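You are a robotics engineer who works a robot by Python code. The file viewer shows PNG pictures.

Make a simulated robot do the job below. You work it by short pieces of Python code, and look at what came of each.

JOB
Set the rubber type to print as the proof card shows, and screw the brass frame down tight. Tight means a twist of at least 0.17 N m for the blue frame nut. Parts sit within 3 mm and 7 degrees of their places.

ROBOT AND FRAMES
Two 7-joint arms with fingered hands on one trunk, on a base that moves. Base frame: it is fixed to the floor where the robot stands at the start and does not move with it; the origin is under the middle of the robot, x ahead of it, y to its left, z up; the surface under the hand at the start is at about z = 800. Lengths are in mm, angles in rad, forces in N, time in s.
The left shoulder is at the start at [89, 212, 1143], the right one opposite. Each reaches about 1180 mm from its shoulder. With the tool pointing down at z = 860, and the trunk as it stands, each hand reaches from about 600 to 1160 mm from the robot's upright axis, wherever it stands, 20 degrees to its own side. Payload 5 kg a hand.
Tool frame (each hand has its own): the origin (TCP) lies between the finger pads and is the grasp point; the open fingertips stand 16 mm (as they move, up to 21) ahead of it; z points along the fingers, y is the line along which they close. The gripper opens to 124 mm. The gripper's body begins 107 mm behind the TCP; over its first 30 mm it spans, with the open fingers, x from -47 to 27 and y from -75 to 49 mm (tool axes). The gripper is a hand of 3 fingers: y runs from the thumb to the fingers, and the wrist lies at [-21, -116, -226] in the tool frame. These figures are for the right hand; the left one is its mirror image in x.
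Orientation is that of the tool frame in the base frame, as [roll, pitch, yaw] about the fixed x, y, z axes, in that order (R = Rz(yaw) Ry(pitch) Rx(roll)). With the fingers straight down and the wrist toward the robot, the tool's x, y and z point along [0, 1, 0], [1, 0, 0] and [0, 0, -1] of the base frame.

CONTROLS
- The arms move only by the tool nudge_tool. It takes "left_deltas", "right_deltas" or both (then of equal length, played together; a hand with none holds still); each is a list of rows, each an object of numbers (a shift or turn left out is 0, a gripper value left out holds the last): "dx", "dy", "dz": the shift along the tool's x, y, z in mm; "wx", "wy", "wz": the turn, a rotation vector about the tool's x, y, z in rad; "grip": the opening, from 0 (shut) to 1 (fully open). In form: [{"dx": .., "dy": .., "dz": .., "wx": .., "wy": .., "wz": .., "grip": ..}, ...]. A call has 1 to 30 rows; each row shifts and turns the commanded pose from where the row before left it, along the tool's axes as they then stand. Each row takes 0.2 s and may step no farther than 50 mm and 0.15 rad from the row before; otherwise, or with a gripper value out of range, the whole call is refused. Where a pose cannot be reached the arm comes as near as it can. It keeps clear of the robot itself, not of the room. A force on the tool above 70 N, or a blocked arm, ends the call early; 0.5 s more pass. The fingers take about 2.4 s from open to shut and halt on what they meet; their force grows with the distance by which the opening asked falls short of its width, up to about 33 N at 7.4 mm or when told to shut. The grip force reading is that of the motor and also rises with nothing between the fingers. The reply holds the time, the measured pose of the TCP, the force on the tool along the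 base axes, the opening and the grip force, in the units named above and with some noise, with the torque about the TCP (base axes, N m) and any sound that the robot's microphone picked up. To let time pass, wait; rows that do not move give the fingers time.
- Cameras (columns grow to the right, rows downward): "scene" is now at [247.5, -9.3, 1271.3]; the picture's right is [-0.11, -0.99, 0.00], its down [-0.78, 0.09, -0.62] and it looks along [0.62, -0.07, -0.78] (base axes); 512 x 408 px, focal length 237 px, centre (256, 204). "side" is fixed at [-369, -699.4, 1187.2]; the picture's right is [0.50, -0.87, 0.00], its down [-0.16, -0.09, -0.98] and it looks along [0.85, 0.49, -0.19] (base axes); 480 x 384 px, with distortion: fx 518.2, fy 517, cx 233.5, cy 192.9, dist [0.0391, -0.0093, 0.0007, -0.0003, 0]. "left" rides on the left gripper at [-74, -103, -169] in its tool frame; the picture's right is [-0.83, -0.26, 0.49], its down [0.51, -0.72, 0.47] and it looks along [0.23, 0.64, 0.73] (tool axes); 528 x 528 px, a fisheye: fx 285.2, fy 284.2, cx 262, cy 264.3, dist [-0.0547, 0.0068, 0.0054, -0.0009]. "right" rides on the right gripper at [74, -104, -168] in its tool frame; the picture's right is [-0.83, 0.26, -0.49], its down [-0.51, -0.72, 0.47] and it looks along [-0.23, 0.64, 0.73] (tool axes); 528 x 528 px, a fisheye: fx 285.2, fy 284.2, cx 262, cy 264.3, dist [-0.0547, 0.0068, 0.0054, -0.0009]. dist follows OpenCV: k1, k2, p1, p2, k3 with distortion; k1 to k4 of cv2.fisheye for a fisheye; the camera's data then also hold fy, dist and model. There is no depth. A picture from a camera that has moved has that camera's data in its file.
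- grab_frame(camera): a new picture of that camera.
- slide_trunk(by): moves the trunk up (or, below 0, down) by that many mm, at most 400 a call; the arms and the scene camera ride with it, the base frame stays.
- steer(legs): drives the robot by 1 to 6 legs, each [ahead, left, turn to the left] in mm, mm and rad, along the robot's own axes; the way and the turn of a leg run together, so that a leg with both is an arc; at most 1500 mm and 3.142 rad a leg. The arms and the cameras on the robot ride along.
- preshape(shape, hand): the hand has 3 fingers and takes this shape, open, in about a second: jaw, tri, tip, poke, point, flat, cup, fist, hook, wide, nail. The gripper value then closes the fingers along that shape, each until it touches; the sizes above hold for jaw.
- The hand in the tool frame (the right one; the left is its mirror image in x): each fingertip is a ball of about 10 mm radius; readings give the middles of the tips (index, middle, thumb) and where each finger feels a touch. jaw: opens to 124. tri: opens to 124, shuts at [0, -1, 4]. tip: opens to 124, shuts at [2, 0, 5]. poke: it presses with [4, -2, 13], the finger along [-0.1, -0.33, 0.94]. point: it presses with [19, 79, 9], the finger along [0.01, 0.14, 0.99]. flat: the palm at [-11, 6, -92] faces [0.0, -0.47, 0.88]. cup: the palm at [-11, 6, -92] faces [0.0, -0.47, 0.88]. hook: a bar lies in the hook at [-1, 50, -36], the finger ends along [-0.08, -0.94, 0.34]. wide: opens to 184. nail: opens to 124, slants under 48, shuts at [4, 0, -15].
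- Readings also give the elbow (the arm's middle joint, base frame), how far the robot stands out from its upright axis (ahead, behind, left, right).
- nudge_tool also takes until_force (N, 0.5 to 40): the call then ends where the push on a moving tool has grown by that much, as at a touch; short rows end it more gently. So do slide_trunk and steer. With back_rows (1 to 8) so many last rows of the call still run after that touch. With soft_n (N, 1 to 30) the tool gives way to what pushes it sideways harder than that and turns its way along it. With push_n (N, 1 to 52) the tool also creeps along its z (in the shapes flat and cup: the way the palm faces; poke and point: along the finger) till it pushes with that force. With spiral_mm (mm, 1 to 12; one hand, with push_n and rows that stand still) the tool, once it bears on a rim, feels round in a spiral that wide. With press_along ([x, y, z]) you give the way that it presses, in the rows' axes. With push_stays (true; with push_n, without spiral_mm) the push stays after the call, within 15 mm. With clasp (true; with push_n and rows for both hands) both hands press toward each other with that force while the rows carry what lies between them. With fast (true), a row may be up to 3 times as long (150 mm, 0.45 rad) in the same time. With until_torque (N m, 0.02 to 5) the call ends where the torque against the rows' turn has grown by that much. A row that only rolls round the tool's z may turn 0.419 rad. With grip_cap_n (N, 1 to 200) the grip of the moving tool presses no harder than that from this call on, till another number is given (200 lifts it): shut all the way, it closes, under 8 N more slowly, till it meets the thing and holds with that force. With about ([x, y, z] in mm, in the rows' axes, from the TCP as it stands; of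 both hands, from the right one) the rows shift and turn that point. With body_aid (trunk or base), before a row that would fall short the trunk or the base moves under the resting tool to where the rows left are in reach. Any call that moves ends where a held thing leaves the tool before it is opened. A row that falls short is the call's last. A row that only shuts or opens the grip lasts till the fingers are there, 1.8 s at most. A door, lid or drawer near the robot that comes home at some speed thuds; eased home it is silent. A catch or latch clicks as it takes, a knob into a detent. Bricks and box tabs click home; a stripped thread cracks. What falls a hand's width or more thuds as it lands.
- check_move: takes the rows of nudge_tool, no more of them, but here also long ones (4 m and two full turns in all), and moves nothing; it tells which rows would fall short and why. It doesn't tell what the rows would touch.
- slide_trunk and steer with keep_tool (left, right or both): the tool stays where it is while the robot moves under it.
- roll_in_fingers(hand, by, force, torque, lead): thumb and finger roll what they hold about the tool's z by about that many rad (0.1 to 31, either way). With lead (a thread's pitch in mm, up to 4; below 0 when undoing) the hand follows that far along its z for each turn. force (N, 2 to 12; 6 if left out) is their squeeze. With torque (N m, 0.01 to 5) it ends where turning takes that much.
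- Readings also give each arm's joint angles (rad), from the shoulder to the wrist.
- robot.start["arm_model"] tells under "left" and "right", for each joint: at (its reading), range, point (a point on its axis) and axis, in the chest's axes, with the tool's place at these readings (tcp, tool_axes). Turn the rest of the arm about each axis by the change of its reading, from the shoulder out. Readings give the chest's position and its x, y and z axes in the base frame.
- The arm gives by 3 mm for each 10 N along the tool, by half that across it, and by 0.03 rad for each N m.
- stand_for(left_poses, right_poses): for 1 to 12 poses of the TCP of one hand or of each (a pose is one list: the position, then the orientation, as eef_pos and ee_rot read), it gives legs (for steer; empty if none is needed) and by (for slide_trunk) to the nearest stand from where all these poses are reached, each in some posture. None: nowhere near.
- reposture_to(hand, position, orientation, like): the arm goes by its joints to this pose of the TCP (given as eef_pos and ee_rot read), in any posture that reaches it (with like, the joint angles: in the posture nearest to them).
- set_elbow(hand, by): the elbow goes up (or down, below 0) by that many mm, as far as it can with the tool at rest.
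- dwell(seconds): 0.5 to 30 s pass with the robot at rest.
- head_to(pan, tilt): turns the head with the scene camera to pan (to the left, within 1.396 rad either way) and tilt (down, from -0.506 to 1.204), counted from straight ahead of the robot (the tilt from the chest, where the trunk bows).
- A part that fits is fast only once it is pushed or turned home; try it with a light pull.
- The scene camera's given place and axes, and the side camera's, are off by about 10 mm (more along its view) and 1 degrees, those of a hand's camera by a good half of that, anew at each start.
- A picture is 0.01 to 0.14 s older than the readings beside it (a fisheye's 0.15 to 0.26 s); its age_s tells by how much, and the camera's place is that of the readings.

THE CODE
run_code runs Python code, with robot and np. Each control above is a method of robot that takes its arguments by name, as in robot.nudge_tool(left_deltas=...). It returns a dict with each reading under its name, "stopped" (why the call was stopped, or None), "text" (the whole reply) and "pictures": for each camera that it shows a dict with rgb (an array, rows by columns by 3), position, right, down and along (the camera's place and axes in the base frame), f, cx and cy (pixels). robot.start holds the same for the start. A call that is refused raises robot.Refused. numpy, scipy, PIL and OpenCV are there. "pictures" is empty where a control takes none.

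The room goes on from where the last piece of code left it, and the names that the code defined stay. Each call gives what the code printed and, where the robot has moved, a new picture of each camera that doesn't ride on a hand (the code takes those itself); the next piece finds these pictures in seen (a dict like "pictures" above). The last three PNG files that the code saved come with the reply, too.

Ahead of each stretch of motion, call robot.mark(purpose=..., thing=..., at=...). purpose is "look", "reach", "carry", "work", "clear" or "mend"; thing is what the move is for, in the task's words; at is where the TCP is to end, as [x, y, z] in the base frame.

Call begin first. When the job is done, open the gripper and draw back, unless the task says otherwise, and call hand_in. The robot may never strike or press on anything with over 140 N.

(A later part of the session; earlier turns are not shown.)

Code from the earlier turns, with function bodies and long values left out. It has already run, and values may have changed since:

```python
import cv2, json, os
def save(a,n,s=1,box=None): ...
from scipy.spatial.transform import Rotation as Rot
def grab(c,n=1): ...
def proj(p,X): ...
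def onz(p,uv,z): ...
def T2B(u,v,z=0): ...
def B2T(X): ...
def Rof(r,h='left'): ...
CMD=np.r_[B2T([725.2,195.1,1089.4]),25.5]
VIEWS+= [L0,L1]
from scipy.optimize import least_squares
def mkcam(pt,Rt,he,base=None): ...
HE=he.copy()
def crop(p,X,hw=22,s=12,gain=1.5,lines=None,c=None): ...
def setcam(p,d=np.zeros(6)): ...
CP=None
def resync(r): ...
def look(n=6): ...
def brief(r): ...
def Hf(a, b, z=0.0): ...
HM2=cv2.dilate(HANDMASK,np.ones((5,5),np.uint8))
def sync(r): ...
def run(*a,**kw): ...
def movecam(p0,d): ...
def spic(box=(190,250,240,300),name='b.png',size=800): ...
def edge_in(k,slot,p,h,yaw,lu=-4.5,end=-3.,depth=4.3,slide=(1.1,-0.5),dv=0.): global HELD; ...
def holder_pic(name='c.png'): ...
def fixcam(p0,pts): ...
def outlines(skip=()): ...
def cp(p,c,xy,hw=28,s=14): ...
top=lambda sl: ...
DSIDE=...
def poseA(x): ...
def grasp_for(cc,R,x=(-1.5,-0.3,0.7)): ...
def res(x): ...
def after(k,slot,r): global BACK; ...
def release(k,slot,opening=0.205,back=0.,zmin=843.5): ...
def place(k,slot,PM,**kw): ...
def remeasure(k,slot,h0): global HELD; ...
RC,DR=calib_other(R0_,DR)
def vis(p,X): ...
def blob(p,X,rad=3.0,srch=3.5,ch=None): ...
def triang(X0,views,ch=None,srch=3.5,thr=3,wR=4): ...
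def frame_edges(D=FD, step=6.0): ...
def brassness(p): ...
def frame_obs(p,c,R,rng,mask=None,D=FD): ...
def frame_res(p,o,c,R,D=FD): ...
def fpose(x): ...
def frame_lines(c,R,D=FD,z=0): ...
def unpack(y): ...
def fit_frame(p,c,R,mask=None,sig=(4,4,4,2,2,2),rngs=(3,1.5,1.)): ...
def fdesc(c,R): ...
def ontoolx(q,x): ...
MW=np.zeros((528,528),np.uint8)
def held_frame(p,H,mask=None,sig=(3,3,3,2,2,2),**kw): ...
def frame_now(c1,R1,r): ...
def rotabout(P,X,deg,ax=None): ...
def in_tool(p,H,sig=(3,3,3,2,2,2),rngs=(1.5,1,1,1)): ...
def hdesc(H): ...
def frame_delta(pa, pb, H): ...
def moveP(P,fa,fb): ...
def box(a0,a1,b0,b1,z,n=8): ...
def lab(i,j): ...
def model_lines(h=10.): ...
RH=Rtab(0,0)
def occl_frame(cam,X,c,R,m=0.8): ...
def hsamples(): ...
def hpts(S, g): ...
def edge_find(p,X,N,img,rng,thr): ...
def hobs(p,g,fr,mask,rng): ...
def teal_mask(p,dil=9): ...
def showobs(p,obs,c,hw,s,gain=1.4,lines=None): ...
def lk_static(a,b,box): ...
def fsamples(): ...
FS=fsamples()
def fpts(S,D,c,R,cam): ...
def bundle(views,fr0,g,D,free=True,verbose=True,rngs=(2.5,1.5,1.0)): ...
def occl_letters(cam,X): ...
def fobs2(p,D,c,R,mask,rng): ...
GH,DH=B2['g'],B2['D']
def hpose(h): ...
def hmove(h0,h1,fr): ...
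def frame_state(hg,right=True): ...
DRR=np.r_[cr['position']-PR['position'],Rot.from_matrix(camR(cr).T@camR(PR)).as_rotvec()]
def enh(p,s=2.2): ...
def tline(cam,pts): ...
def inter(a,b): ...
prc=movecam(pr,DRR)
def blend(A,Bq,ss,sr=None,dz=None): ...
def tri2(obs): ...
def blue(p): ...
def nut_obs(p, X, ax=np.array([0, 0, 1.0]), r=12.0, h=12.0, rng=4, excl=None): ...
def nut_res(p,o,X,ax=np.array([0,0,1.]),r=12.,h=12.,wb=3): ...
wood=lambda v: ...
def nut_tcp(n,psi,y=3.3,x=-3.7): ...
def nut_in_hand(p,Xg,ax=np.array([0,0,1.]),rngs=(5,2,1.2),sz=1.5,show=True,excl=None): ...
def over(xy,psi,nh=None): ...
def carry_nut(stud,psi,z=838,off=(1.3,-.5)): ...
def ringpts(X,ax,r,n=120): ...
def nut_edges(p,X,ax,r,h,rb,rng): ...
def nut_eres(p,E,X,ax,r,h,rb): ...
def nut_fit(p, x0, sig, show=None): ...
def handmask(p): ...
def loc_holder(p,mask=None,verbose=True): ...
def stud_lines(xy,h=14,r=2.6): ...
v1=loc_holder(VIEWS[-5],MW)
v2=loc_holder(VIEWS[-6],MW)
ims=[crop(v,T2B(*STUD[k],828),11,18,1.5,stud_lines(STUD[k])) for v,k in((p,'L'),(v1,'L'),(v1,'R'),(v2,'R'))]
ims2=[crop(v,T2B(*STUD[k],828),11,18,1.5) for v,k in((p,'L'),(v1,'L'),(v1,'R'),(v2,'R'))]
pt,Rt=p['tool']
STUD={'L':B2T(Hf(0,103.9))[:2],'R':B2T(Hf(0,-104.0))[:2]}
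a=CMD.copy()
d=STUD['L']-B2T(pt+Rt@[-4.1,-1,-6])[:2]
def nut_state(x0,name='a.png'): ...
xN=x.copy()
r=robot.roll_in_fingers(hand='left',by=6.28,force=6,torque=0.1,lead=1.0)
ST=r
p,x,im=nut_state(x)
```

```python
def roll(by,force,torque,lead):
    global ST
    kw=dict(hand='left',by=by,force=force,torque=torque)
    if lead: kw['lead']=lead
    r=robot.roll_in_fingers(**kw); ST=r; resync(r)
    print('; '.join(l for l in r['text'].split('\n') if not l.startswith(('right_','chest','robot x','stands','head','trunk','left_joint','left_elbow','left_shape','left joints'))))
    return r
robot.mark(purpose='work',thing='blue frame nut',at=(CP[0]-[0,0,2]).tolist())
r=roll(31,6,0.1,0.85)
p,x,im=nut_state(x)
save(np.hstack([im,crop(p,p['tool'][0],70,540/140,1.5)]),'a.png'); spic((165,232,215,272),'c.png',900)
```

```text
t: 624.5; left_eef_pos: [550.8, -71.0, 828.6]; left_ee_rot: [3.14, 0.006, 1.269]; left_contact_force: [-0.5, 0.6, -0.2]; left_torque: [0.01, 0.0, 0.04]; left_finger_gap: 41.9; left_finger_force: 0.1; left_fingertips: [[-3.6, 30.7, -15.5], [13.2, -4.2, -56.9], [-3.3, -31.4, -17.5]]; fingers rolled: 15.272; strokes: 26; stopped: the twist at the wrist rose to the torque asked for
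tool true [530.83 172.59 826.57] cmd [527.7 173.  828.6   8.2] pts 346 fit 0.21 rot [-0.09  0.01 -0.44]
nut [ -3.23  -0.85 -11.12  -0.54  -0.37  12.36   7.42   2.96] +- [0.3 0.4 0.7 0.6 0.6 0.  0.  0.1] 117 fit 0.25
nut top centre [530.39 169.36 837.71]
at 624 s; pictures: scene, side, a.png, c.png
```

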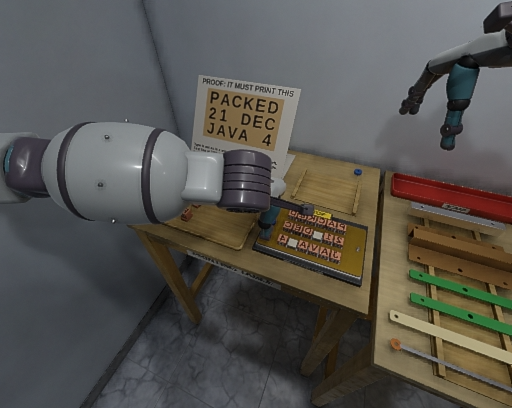

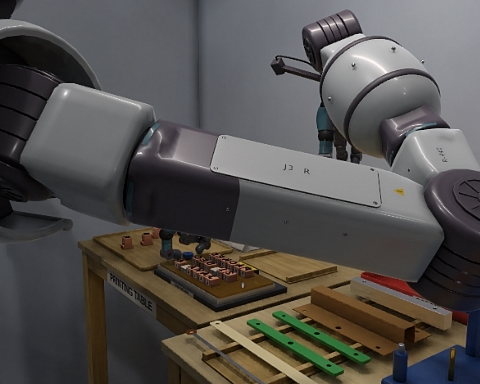

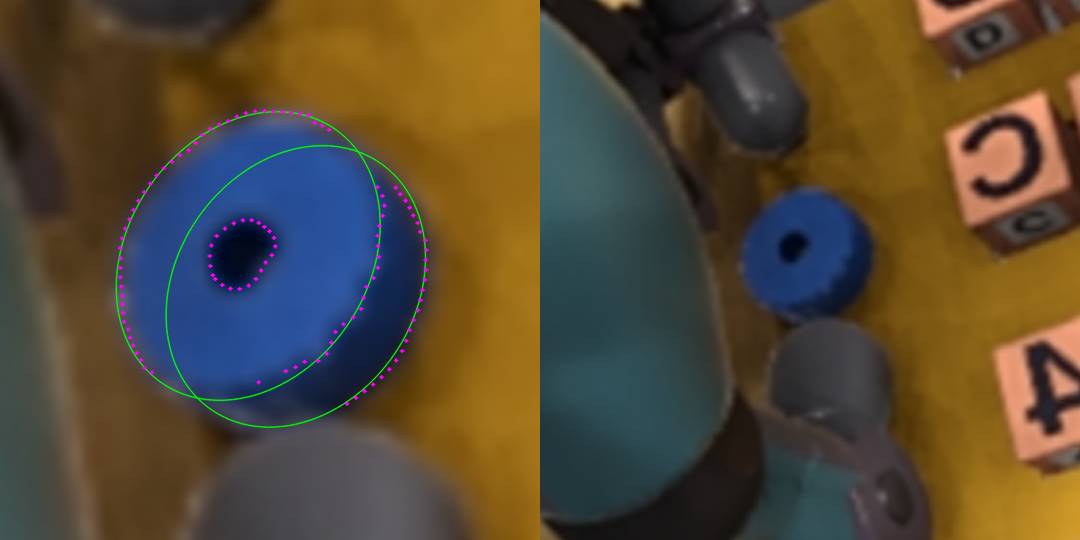

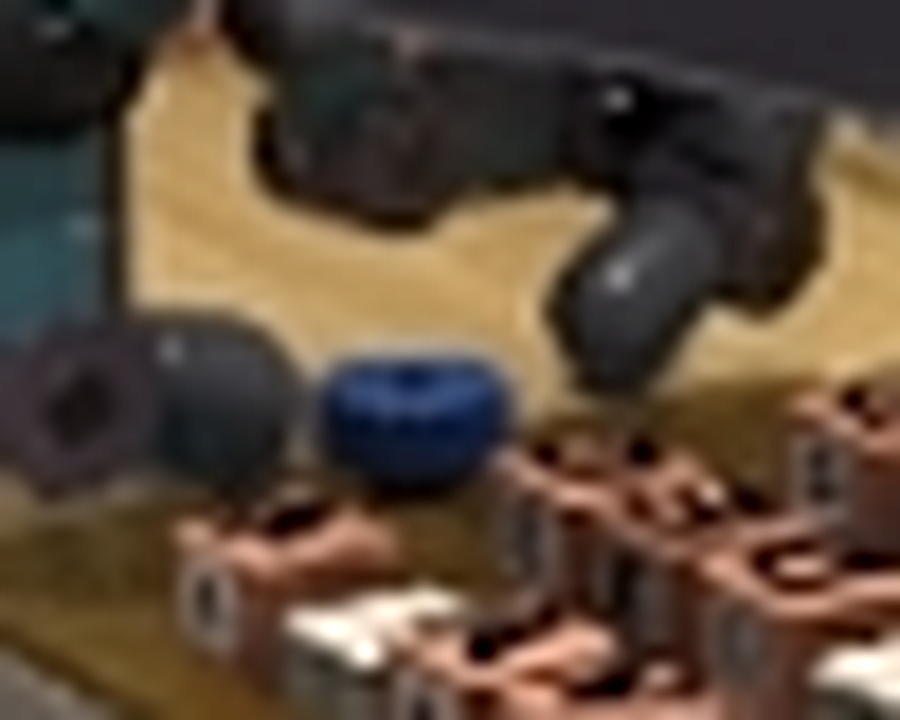

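```python
def loc_holder(p,mask=None,verbose=True,starts=((0,0,0),(-2,1,-1),(2,0,0),(-2,1,-3),(-1,0,2))):
    setcam(p); mask=handmask(p) if mask is None else mask; best=None
    for st in starts:
        d=np.r_[RH@np.array(st,float),0,0,0]; setcam(p,d)
        for rng in(3,2,1.2,1.):
            S,Q,N=hobs(p,GH,None,mask,rng); keep=(S[:,5]>=0)|((S[:,5]==-1)&(S[:,0]<0)); S,Q,N=S[keep],Q[keep],N[keep]; X,_=hpts(S,GH)
            def res(d):
                c=mkcam(p['tp'][0]+d[:3],Rot.from_rotvec(d[3:]).as_matrix()@p['tp'][1],HE); e=((proj(c,X)-Q)*N).sum(1)/.3
                return np.r_[np.sign(e)*np.sqrt(np.log1p(e**2))*.6,d[:3]/2,d[3:]/.005]
            s=least_squares(res,d,x_scale=[1,1,1,.004,.004,.004]); d=s.x; setcam(p,d)
        e=np.abs(((proj(p,X)-Q)*N).sum(1)); sc=(e<.4).sum()
        if best is None or sc>best[0]: best=(sc,d,len(X),np.median(e))
    setcam(p,best[1])
    if verbose: print('tool true',B2T(p['tool'][0]).round(2),'cmd',p['cmd'].round(1),'pts',best[2],'fit %.2f'%best[3],'rot',np.degrees(best[1][3:]).round(2))
    return p
def nut_height(p,k):
    q=blob(p,T2B(*STUD[k],838),rad=5,srch=7,ch=2)[0]; zs=np.arange(828,850,.05); Q=proj(p,np.array([T2B(*STUD[k],z) for z in zs])); e=np.linalg.norm(Q-q,axis=1)
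    return zs[e.argmin()].round(2),e.min().round(2)
for v in VIEWS[-3:]:
    loc_holder(v); print('   top by bore',nut_height(v,'L'))
p=VIEWS[-1]
sd=movecam(grab('side',14),DSIDE); up=np.array([0,0,1.]); rr=lambda P:np.r_[P,P[:1]]
X=T2B(*STUD['L'],824)
save(np.hstack([crop(sd,X+[0,0,8],16,18,1.6,[rr(ringpts(X,up,12)[0]),rr(ringpts(X+up*10,up,12)[0])]+model_lines()),crop(sd,T2B(*STUD['R'],832),16,18,1.4,stud_lines(STUD['R'])+model_lines()),crop(p,X+[0,0,8],32,9,1.8,[rr(ringpts(X,up,12)[0]),rr(ringpts(X+up*10,up,12)[0])])]),'a.png')
```

```text
tool true [527.1  173.97 824.94] cmd [528.9 172.3 825.8   8. ] pts 614 fit 0.22 rot [-0.25 -0.17 -0.01]
   top by bore (np.float64(841.15), np.float64(0.77))
tool true [526.7  173.72 823.91] cmd [528.  172.9 824.4   8. ] pts 617 fit 0.21 rot [-0.18 -0.18 -0.03]
   top by bore (np.float64(840.1), np.float64(0.76))
tool true [526.92 172.57 826.42] cmd [527.7 173.  828.6   8.2] pts 623 fit 0.21 rot [-0.1  -0.2  -0.44]
   top by bore (np.float64(837.75), np.float64(0.32))
at 624 s; pictures: a.png
```

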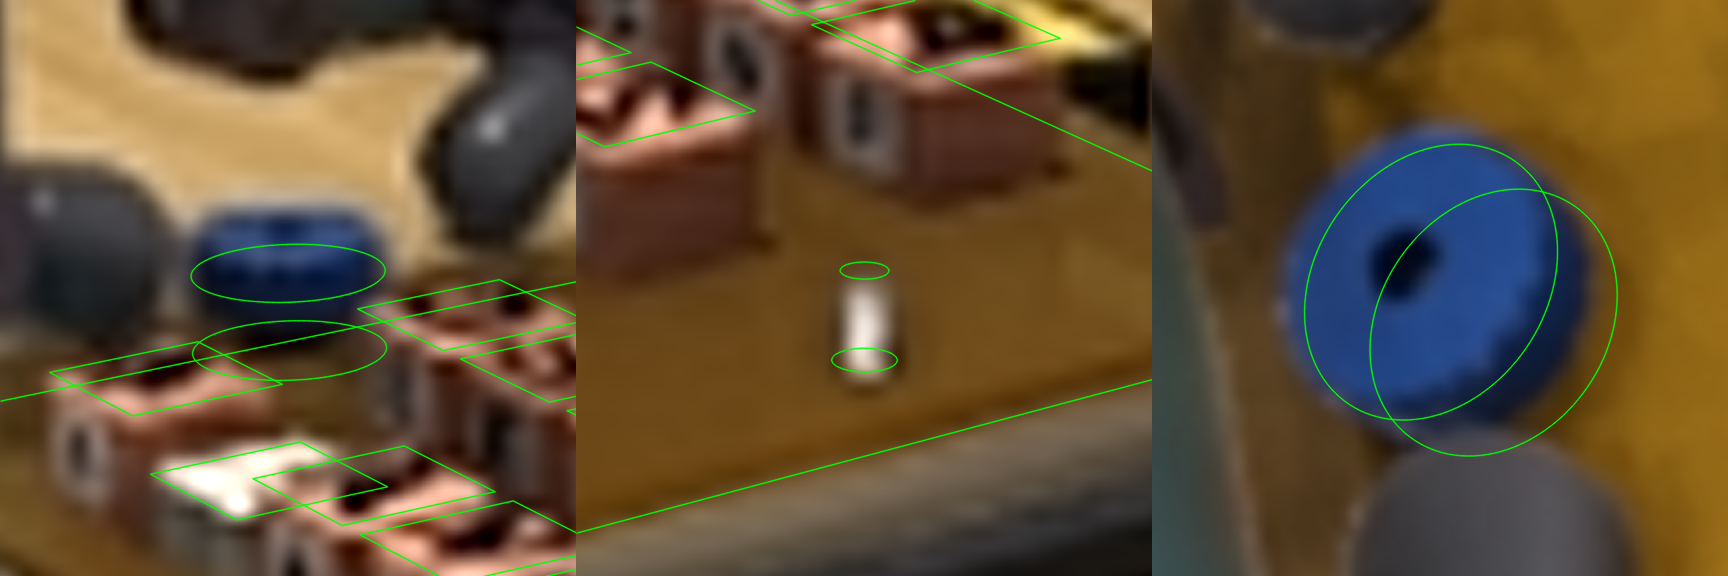

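```python
a=CMD.copy(); t=np.array([a[0]+0.4,a[1]+0.5,821.5+0.8,8.]); print(a,t)
robot.mark(purpose='reach',thing='blue frame nut',at=T2B(*t[:3]).tolist())
r=run([CP,(a+t)/2,t],{0:0.235})
p=look(10); loc_holder(p); zt=nut_height(p,'L')[0]; pt,Rt=p['tool']; NT=Rt.T@(T2B(*STUD['L'],zt)-pt); print('nut top',zt,'in tool',NT.round(1),r['left_fingertips'][::2],r.get('left_touch'))
save(crop(p,p['tool'][0],70,6,1.5),'a.png'); spic((165,232,215,272),'c.png',900)
```

```text
[527.71026249 173.04195693 828.6          8.20889171] [528.11026249 173.54195693 822.3          8.        ]
t 625.4 meas [529.8 172.2 822.2] psi 8.2 tilt [0.1 0.2] | cmd [528.1 173.5 822.3   8. ] | F [-0.5 -0.8  1.2] gap 31.5 gf 5.0 elbow [ 207.  566. 1110.] stop  {'left_touch': [[-8.6, 18.4, -5.0], None, None]}
tool true [528.03 173.3  820.84] cmd [528.1 173.5 822.3   8.1] pts 625 fit 0.23 rot [-0.04 -0.21  0.01]
nut top 837.65 in tool [ -3.5  -2.  -16.8] [[-3.6, 23.9, -15.4], [-2.6, -27.2, -18.2]] [[-8.6, 18.4, -5.0], None, None]
at 625 s; pictures: scene, side, a.png, c.png
```

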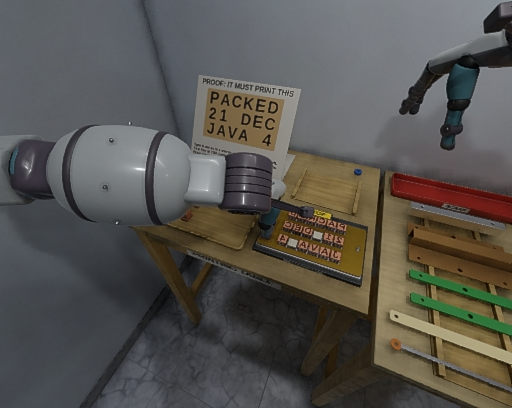

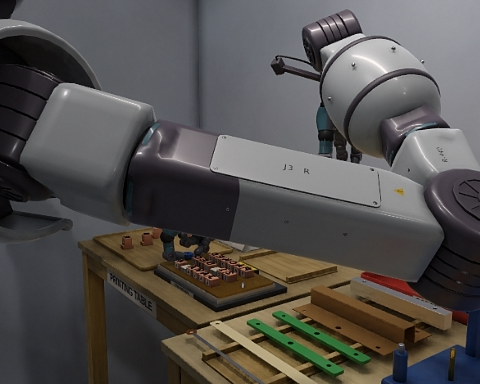

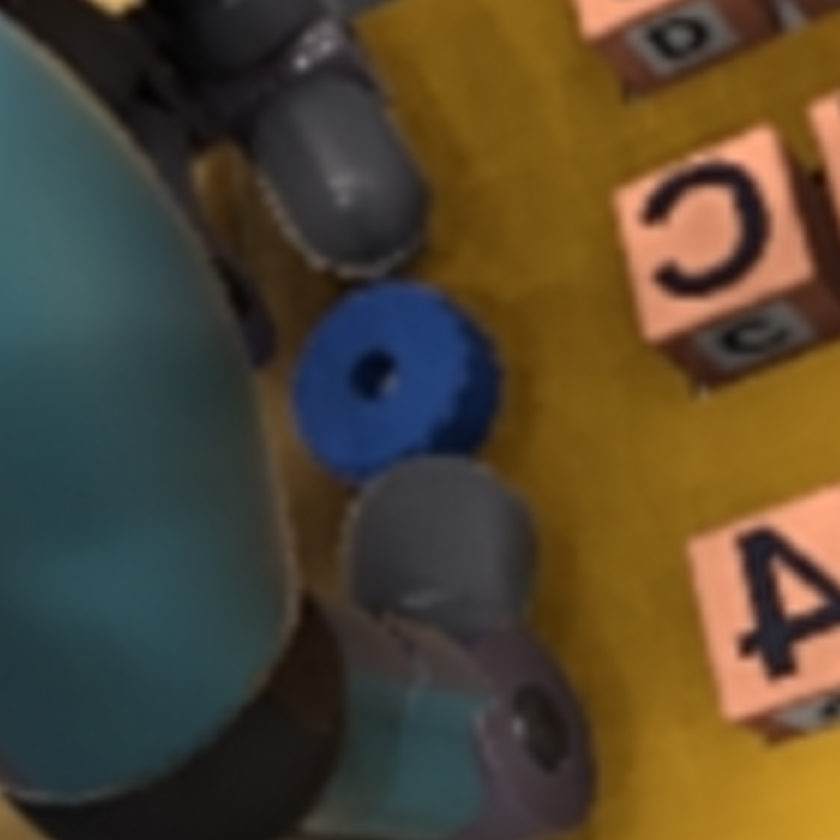

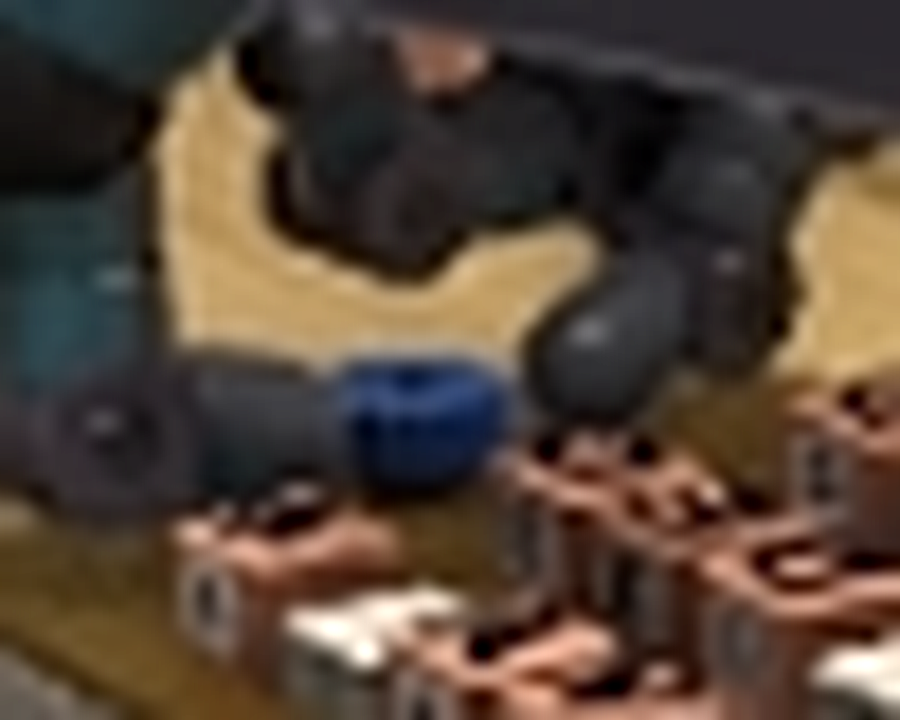

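```python
FS_ALL=FS.copy()
def frame_flat(views,h0=(0,0,5,0,0,0)):
    global FS
    FS=FS_ALL[FS_ALL[:,0]<2]
    try: B=bundle(views,hpose(h0),GH,DH,free=False,rngs=(3,2,1.2,1.))
    finally: FS=FS_ALL
    return B
def V_(p,m): return dict(p=dict(p),mask=m,frame=True,sig=(1.,.2))
prn=movecam(movecam(grab('right',12),DR),DRR)
for nm,vs in(('now',[V_(p,handmask(p))]),('t507',[V_(VIEWS[186],MW)]),('t504',[V_(VIEWS[185],MW)]),('all',[V_(p,handmask(p)),V_(VIEWS[186],MW),V_(VIEWS[185],MW),V_(VIEWS[190],handmask(VIEWS[190]))])):
    print(nm); Bf=frame_flat(vs)
c=Bf['cams'][0]; save(showobs(c,[(Bf['O'][0][0][1],(0,255,0)),(Bf['O'][0][1][1],(255,0,255))],np.array([350,300]),170,3.2),'a.png')
sd=movecam(grab('side',14),DSIDE)
save(np.vstack([np.hstack([crop(sd,Hf(-66,b,2),14,20,1.8,l) for b in(112,0,-112)]) for l in(None,[box(-68,68,-118,118,0,20),box(-66,66,-117.5,117.5,4,20)])]),'b.png')
save(np.hstack([crop(p,Hf(-66,b,2),22,14,1.6) for b in(108,30)]),'c.png')
```

```text
now
frame on holder [-0.3  -0.03  4.73 -0.1   0.21 -0.02] +- [4.57 4.67 3.73 0.81 3.25 2.07] fit [(625, 0.23), (61, 0.07)]
   D [132.23 234.77  21.99 142.01  42.     4.  ] g [ 0.22  0.22  0.03 -1.87] cams [[-0.1, -0.0, -0.1, -0.0, -0.0, 0.0]]
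t507
frame on holder [-0.59 -0.28  4.55 -0.27  0.06  0.18] +- [0.99 0.52 0.54 0.34 1.   0.21] fit [(408, 0.14), (121, 0.08)]
   D [132.23 234.77  21.99 142.01  42.     4.  ] g [ 0.22  0.22  0.03 -1.87] cams [[-0.3, 0.1, -0.2, -0.1, -0.1, -0.0]]
t504
frame on holder [-1.34 -0.7   5.86  0.07  0.99  0.11] +- [2.88 2.16 4.   0.41 1.6  0.26] fit [(370, 0.15), (111, 0.06)]
   D [132.23 234.77  21.99 142.01  42.     4.  ] g [ 0.22  0.22  0.03 -1.87] cams [[0.0, 0.0, 0.1, -0.0, 0.0, 0.0]]
all
frame on holder [ 0.24 -0.73  4.16  0.13  0.21  0.17] +- [0.14 0.12 0.18 0.08 0.09 0.07] fit [(627, 0.23), (61, 0.09), (408, 0.15), (123, 0.12), (373, 0.15), (109, 0.08), (572, 0.18), (104, 0.14)]
   D [132.23 234.77  21.99 142.01  42.     4.  ] g [ 0.22  0.22  0.03 -1.87] cams [[-0.1, -0.3, -0.1, 0.0, -0.1, 0.0], [-0.3, 0.3, 0.2, -0.1, -0.0, -0.0], [-0.1, 0.1, -0.5, -0.1, -0.1, 0.0], [0.0, 0.0, -0.0, -0.0, 0.0, -0.0]]
at 625 s; pictures: a.png, b.png, c.png
```

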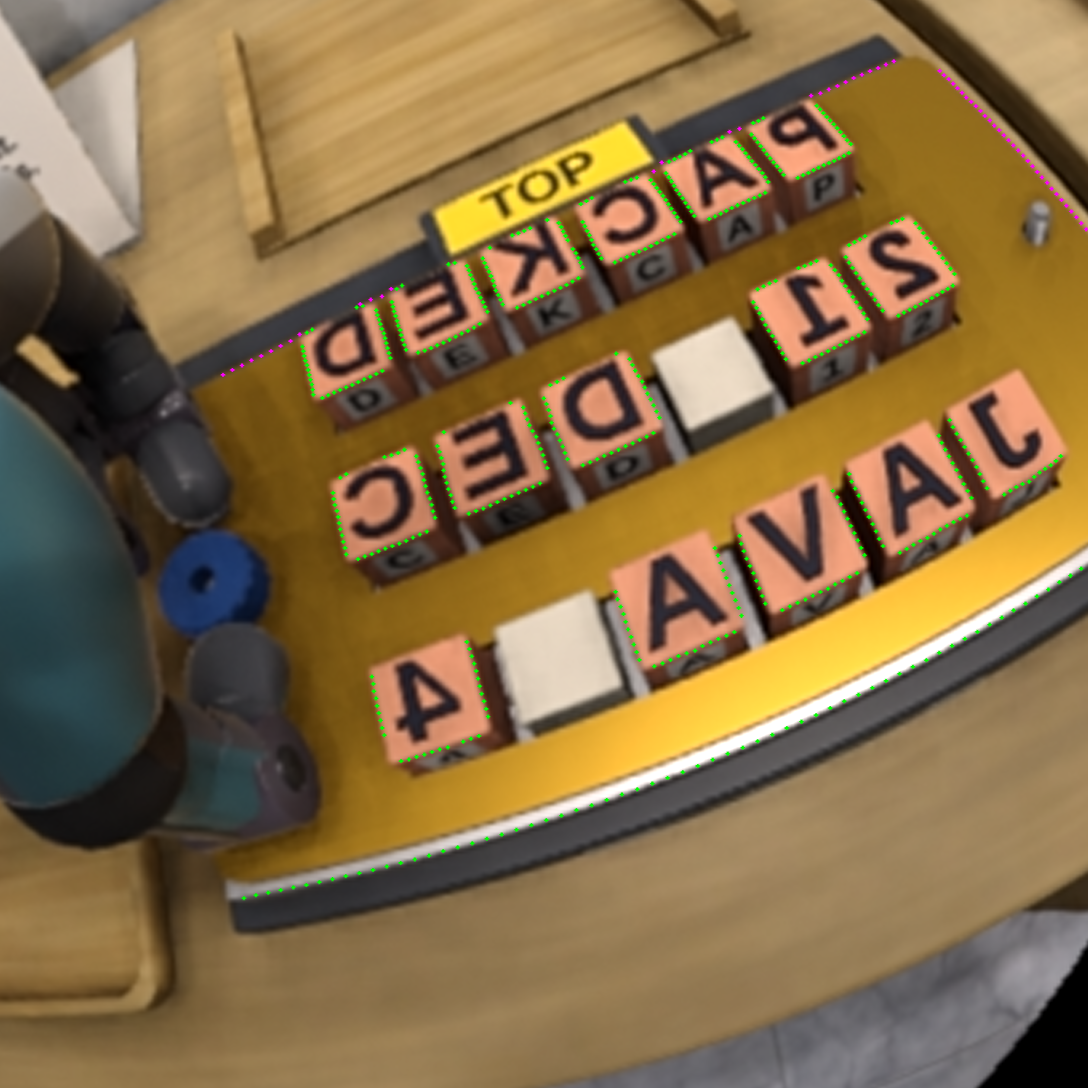

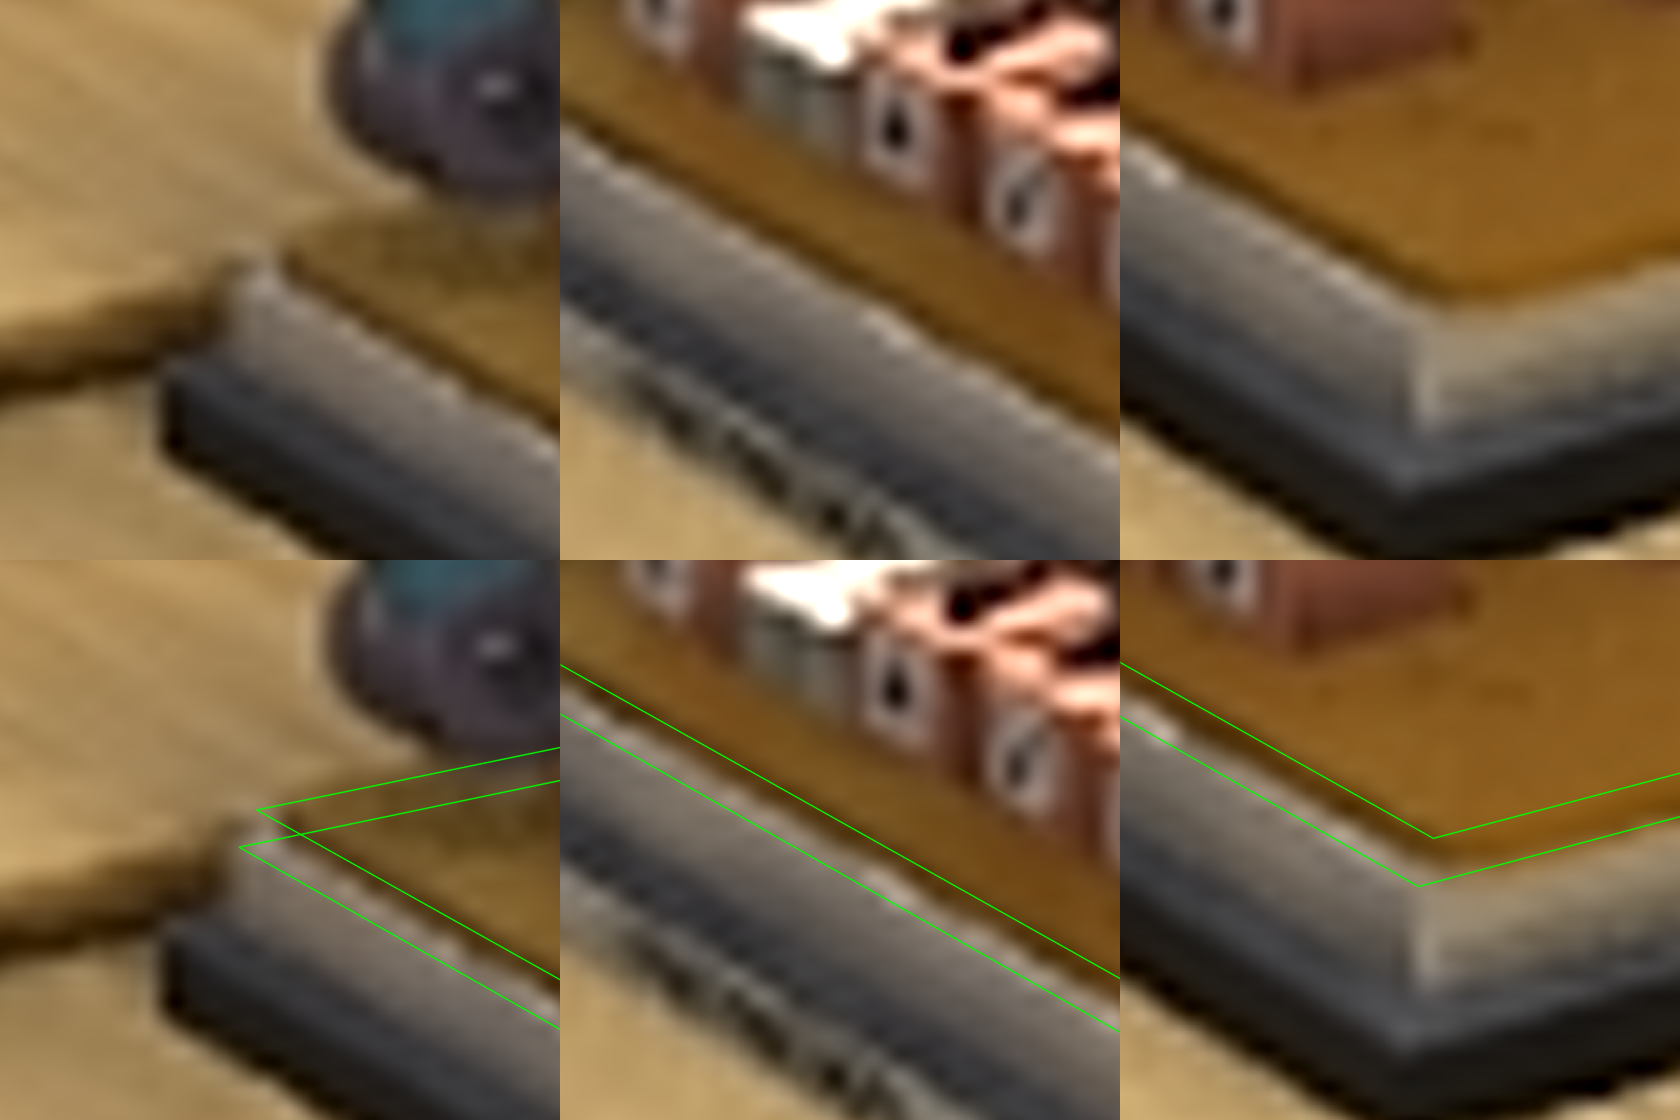

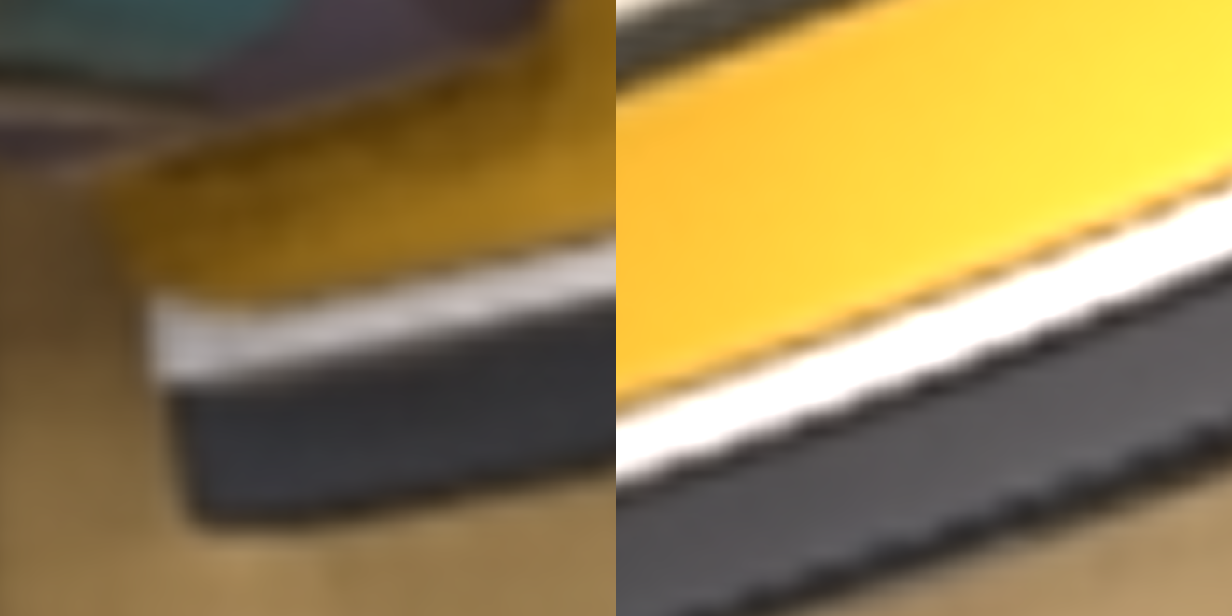

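```python
rows=[];ims=[]
for v in [VIEWS[i] for i in(156,162,171,176,181,183,185,186,187,188)]+[prc]:
    if v is not prc: setcam(v)
    Xn=T2B(843,-12.5,811); q=proj(v,Xn)
    if not(15<q[0]<512 and 15<q[1]<512): continue
    f=v['f32']; m=(f[...,2]>f[...,0]*1.4)&(f[...,2]>50); yy,xx=np.mgrid[:528,:528]; R_px=np.linalg.norm(proj(v,Xn+RH@[0,12,0])-q); m&=np.hypot(xx-q[0],yy-q[1])<R_px*1.9
    if m.sum()<20: continue
    b,st=blob(v,Xn,rad=max(R_px*.3,1.8),srch=R_px*.45,ch=2)
    Xe=np.array([T2B(896,vv,800) for vv in np.arange(-60,20,2.)]); ok,Q,n=edge_find(v,Xe,np.tile(RH[:,0],(len(Xe),1)),(f[...,0]-f[...,2]).astype(np.float32),4,4)
    if ok.sum()<10: continue
    E=np.array([B2T(onz(v,q_,800.)) for q_ in Q[ok]]); ue=np.median(E[:,0]); cam=B2T(v['position'])
    # shift the camera along u so that the table's back edge lies at 896
    P=B2T(onz(v,b,800.)); tu=(P[0]-cam[0])/(cam[2]-800); rows.append((tu,P[0]-ue+896,st)); print(cam.round(),'tan %.2f bore u on table %.1f edge %.1f -> %.1f'%(tu,P[0],ue,P[0]-ue+896),round(float(st),1))
    ims.append(crop(v,None,R_px*1.8,150/(R_px*1.8),1.5,[[onz(v,b+d,800.) for d in([-.4,0],[.4,0],[0,0],[0,.4],[0,-.4])]],c=q)[:299,:299])
A=np.array(rows); k=np.polyfit(A[:,0],A[:,1],1); print('height',k[0].round(2),'u',k[1].round(1),'resid',(A[:,1]-np.polyval(k,A[:,0])).round(1))
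while len(ims)%4: ims.append(np.zeros_like(ims[0]))
save(np.vstack([np.hstack(ims[i:i+4]) for i in range(0,len(ims),4)]),'a.png')
```

```text
[ 624.  -14. 1027.] tan 1.02 bore u on table 855.4 edge 897.0 -> 854.4 34.4
[ 622.  -14. 1001.] tan 1.16 bore u on table 855.6 edge 894.7 -> 856.9 30.0
[602.  -9. 986.] tan 1.39 bore u on table 861.5 edge 897.8 -> 859.7 31.5
[583.  -8. 981.] tan 1.52 bore u on table 859.1 edge 893.2 -> 861.9 30.3
[373. -30. 987.] tan 2.69 bore u on table 876.5 edge 892.3 -> 880.2 2.9
[369. -28. 982.] tan 2.78 bore u on table 876.4 edge 889.4 -> 883.0 1.9
[366. -29. 981.] tan 2.82 bore u on table 877.1 edge 890.9 -> 882.2 0.1
[ 434.   -9. 1056.] tan 1.66 bore u on table 860.7 edge 892.0 -> 864.7 10.3
[ 698.   11. 1001.] tan 0.75 bore u on table 849.8 edge 894.7 -> 851.0 30.2
[710.  24. 965.] tan 0.86 bore u on table 852.5 edge 896.0 -> 852.5 29.1
[ 594.  -66. 1217.] tan 0.62 bore u on table 850.8 edge 900.2 -> 846.6 35.5
height 15.75 u 838.2 resid [ 0.1  0.3 -0.5 -0.3 -0.4  0.9 -0.5  0.3  0.9  0.7 -1.4]
at 625 s; pictures: a.png
```

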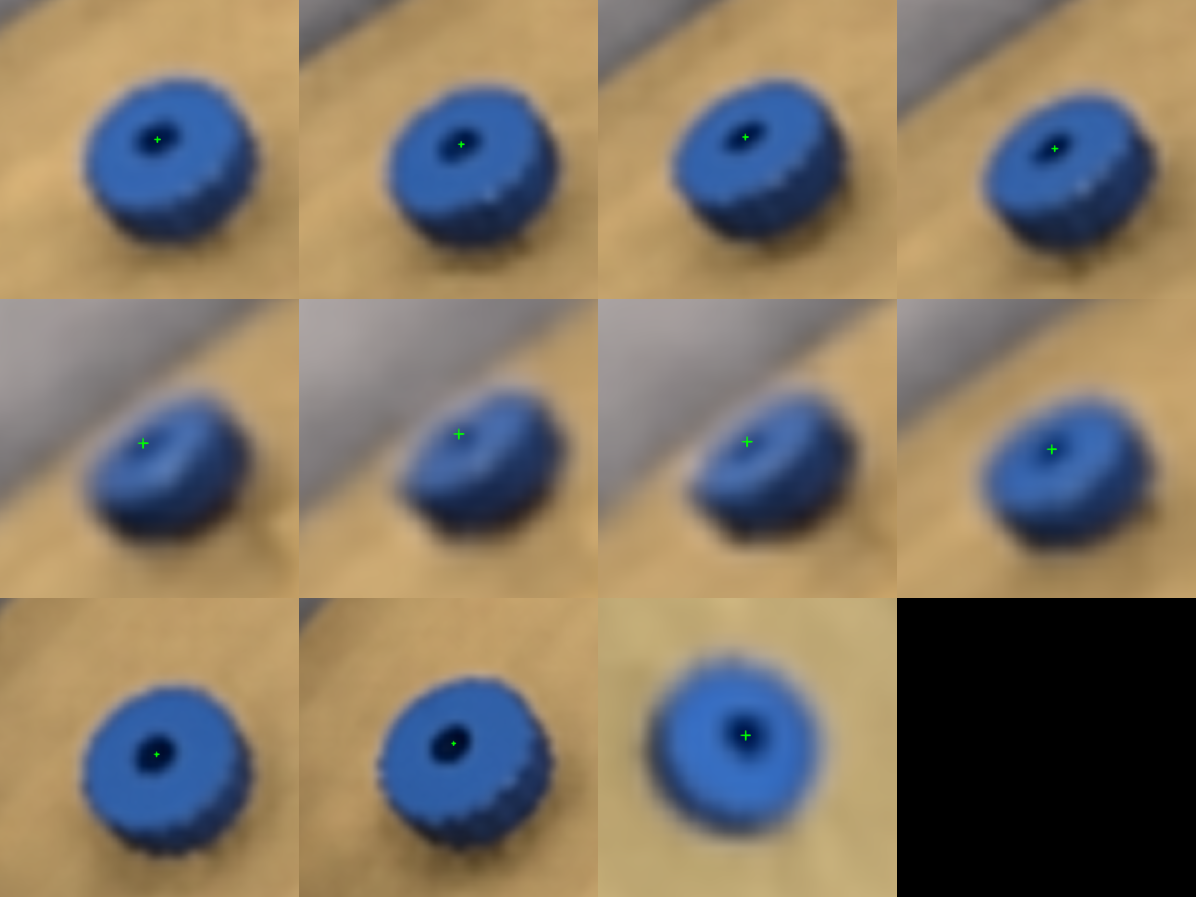

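```python
def tq(r,k):
    # twist that the hand puts on the nut (clockwise from above), about the stud's axis
    T=np.array(r['left_torque']); F=np.array(r['left_contact_force']); d=-(Rof(r)@np.array([NT[0],NT[1],0]))
    return round(float(T[2]+np.cross(d/1000,F)[2]),3)
def tshow(r,k):
    print(brief(r),'| torque',r['left_torque'],'on nut',tq(r,k),{kk:v for kk,v in r.items() if 'mean' in kk and 'left' in kk or 'sound' in kk or 'heard' in kk}); print('   ',r['left_fingertips'][::2],r.get('left_touch'))
a=CMD.copy(); t=a+[-0.8,0.3,0.9,0]
robot.mark(purpose='work',thing='blue frame nut',at=T2B(*t[:3]).tolist())
r=run([CP,t],None,tail=[dict(grip=0.1),{},{}],grip_cap_n=22,quiet=True); tshow(r,'L')
p=look(10); loc_holder(p); zt=nut_height(p,'L')[0]; pt,Rt=p['tool']; NT=Rt.T@(T2B(*STUD['L'],zt)-pt); print('nut top',zt,'in tool',NT.round(1))
save(crop(p,p['tool'][0],50,9,1.7),'a.png')
```

```text
t 627.1 meas [528.1 173.3 821.1] psi 8.2 tilt [0.2 0.3] | cmd [527.3 173.8 823.2   8.2] | F [-0.4 -0.3 -0.6] gap 16.4 gf 20.4 elbow [ 207.  564. 1110.] stop  | torque [-0.03, -0.06, 0.01] on nut 0.011 {'left_mean force': [-0.48, 0.35, 0.09]}
    [[-4.2, 16.2, -14.9], [-2.3, -19.7, -17.0]] [[-4.1, 10.7, -15.3], None, [-2.9, -13.0, -17.0]]
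tool true [526.51 173.98 820.75] cmd [527.3 173.8 823.2   8.2] pts 624 fit 0.21 rot [-0.09 -0.29  0.02]
nut top 837.45 in tool [ -4.4  -0.5 -16.7]
at 627 s; pictures: scene, side, a.png
```

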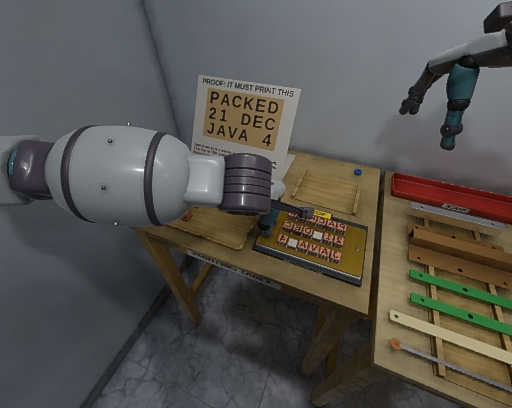

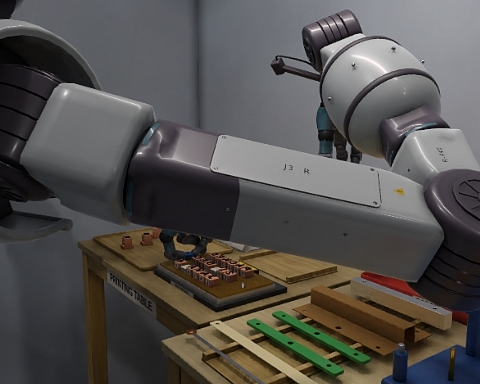

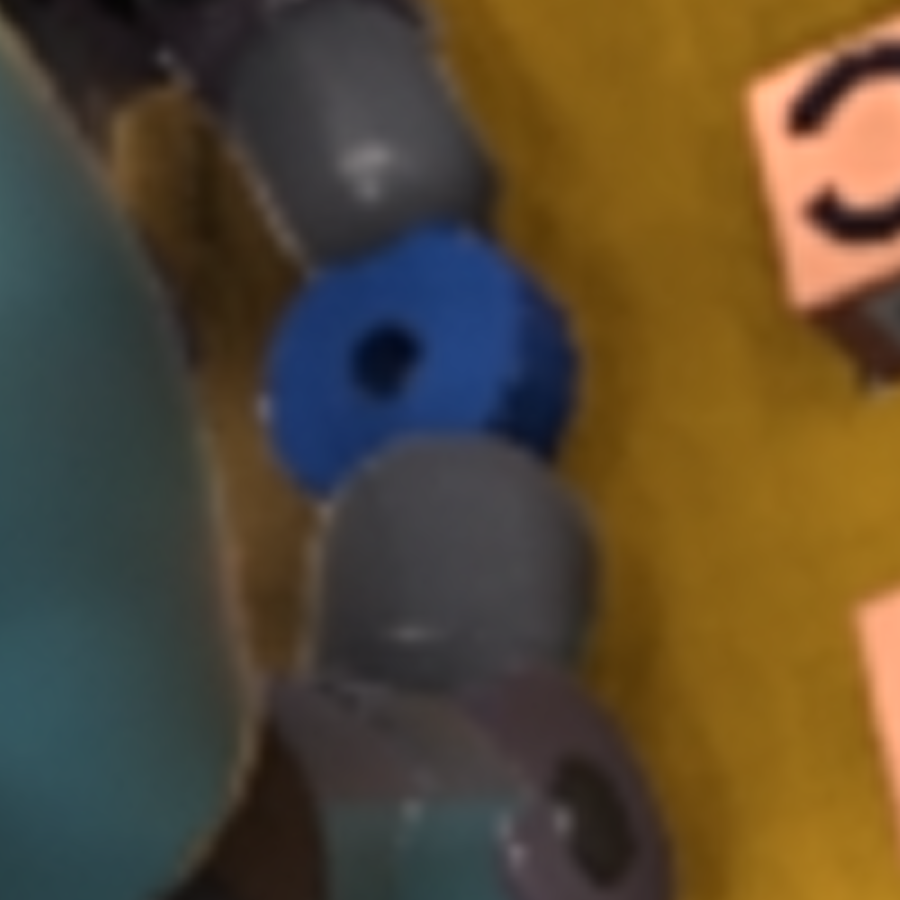

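```python
def wrist(n,step,tor):
    global ST
    r=robot.nudge_tool(left_deltas=[dict(wz=step)]*n,about=[float(NT[0]),float(NT[1]),-15.],until_torque=tor); ST=r; resync(r); return r
NT=np.array([-4.0,-0.8,-16.7])
robot.mark(purpose='work',thing='blue frame nut',at=CP[0].tolist())
r=wrist(17,0.04,0.24); tshow(r,'L'); print(r['stopped']); print([l for l in r['text'].split('\n') if not l.startswith(('right_','left_','chest','robot x','stands','head','trunk'))])
p=look(10); loc_holder(p); print(nut_height(p,'L'))
save(crop(p,p['tool'][0],70,7,1.7),'a.png')
```

```text
t 634.0 meas [527.7 167.  821.9] psi -27.1 tilt [0.3 0.4] | cmd [527.7 167.  821.9 -27.1] | F [-3.1 -5.6  0.4] gap 16.2 gf 16.6 elbow [ 177.  585. 1141.] stop stopped in row 17 (left hand): the torque grew by the amount asked; the com | torque [0.05, -0.09, 0.13] on nut 0.126 {}
    [[-6.2, 16.1, -16.0], [-2.3, -19.7, -17.0]] [[-2.9, 10.0, -15.8], None, [0.2, -13.0, -16.9]]
stopped in row 17 (left hand): the torque grew by the amount asked; the commanded pose is now the measured one
['t: 634.0', "left joints allow a turn about the tool's z of: [3.491, -2.269]", 'stopped in row 17 (left hand): the torque grew by the amount asked; the commanded pose is now the measured one']
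tool true [527.64 169.53 821.52] cmd [527.7 167.  821.9 -27.1] pts 657 fit 0.15 rot [-0.01 -0.04 -0.54]
(np.float64(837.25), np.float64(1.12))
at 634 s; pictures: scene, side, a.png
```

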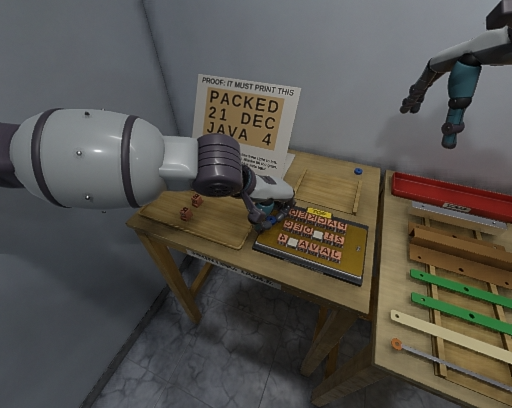

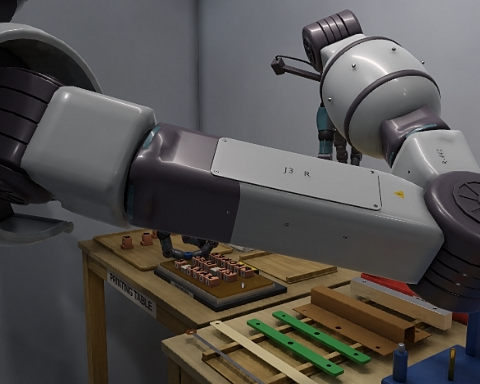

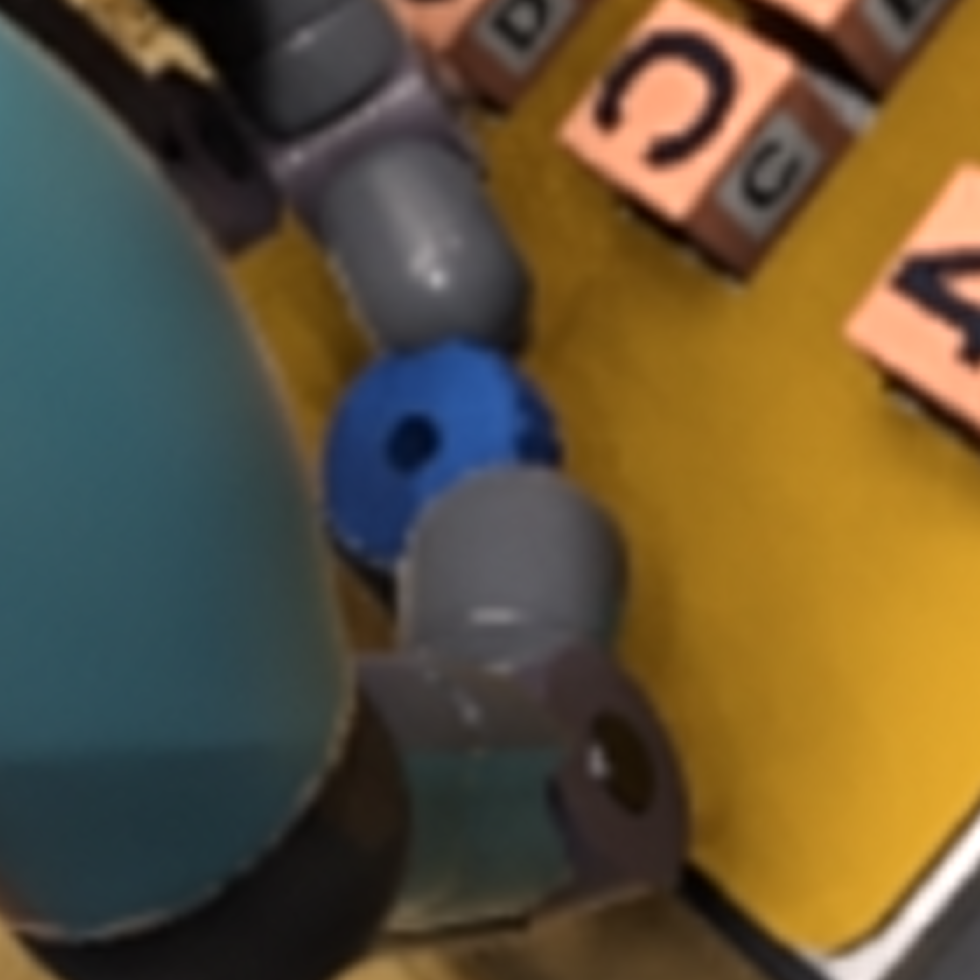

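```python
pt,Rt=p['tool']; NT=Rt.T@(T2B(*STUD['L'],837.5)-pt); print(NT.round(1))
robot.mark(purpose='work',thing='blue frame nut',at=CP[0].tolist())
r=robot.nudge_tool(left_deltas=[dict(grip=0.06),dict(wz=.03),dict(wz=.03),dict(wz=.03),{},{}],about=[-2.,-1.,-15.],grip_cap_n=24); ST=r; resync(r); tshow(r,'L')
print([l for l in r['text'].split('\n') if not l.startswith(('right_','left_','chest','robot x','stands','head','trunk'))])
g_=robot.grab_frame(camera='left'); print({k:v for k,v in g_.items() if k!='pictures'})
p=look(10); loc_holder(p); print(nut_height(p,'L')); pt,Rt=p['tool']; NT=Rt.T@(T2B(*STUD['L'],837.5)-pt); print(NT.round(1),tq(r,'L'))
save(crop(p,p['tool'][0],70,7,1.7),'a.png')
```

```text
[ -0.4  -1.  -16. ]
t 635.4 meas [526.9 165.8 821.6] psi -32.6 tilt [0.7 0.1] | cmd [526.9 165.8 821.6 -32.6] | F [-9.4 -6.4  0.4] gap 12.0 gf 21.5 elbow [ 173.  588. 1137.] stop  | torque [-0.04, -0.25, 0.16] on nut 0.152 {'left_mean force': [-11.81, -3.0, 0.41]}
    [[-7.0, 12.9, -16.5], [-4.1, -18.4, -16.4]] [[-2.6, 8.5, -16.3], None, [0.5, -12.6, -16.5]]
['t: 635.4', "left joints allow a turn about the tool's z of: [3.491, -2.443]"]
{'stopped': None, 'text': 'taken', 'taken': ''}
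tool true [525.27 166.22 821.06] cmd [526.9 165.8 821.6 -32.6] pts 623 fit 0.14 rot [0.04 0.02 0.22]
(np.float64(837.35), np.float64(1.6))
[  3.6  -0.6 -16.4] 0.138
at 635 s; pictures: scene, side, a.png
```

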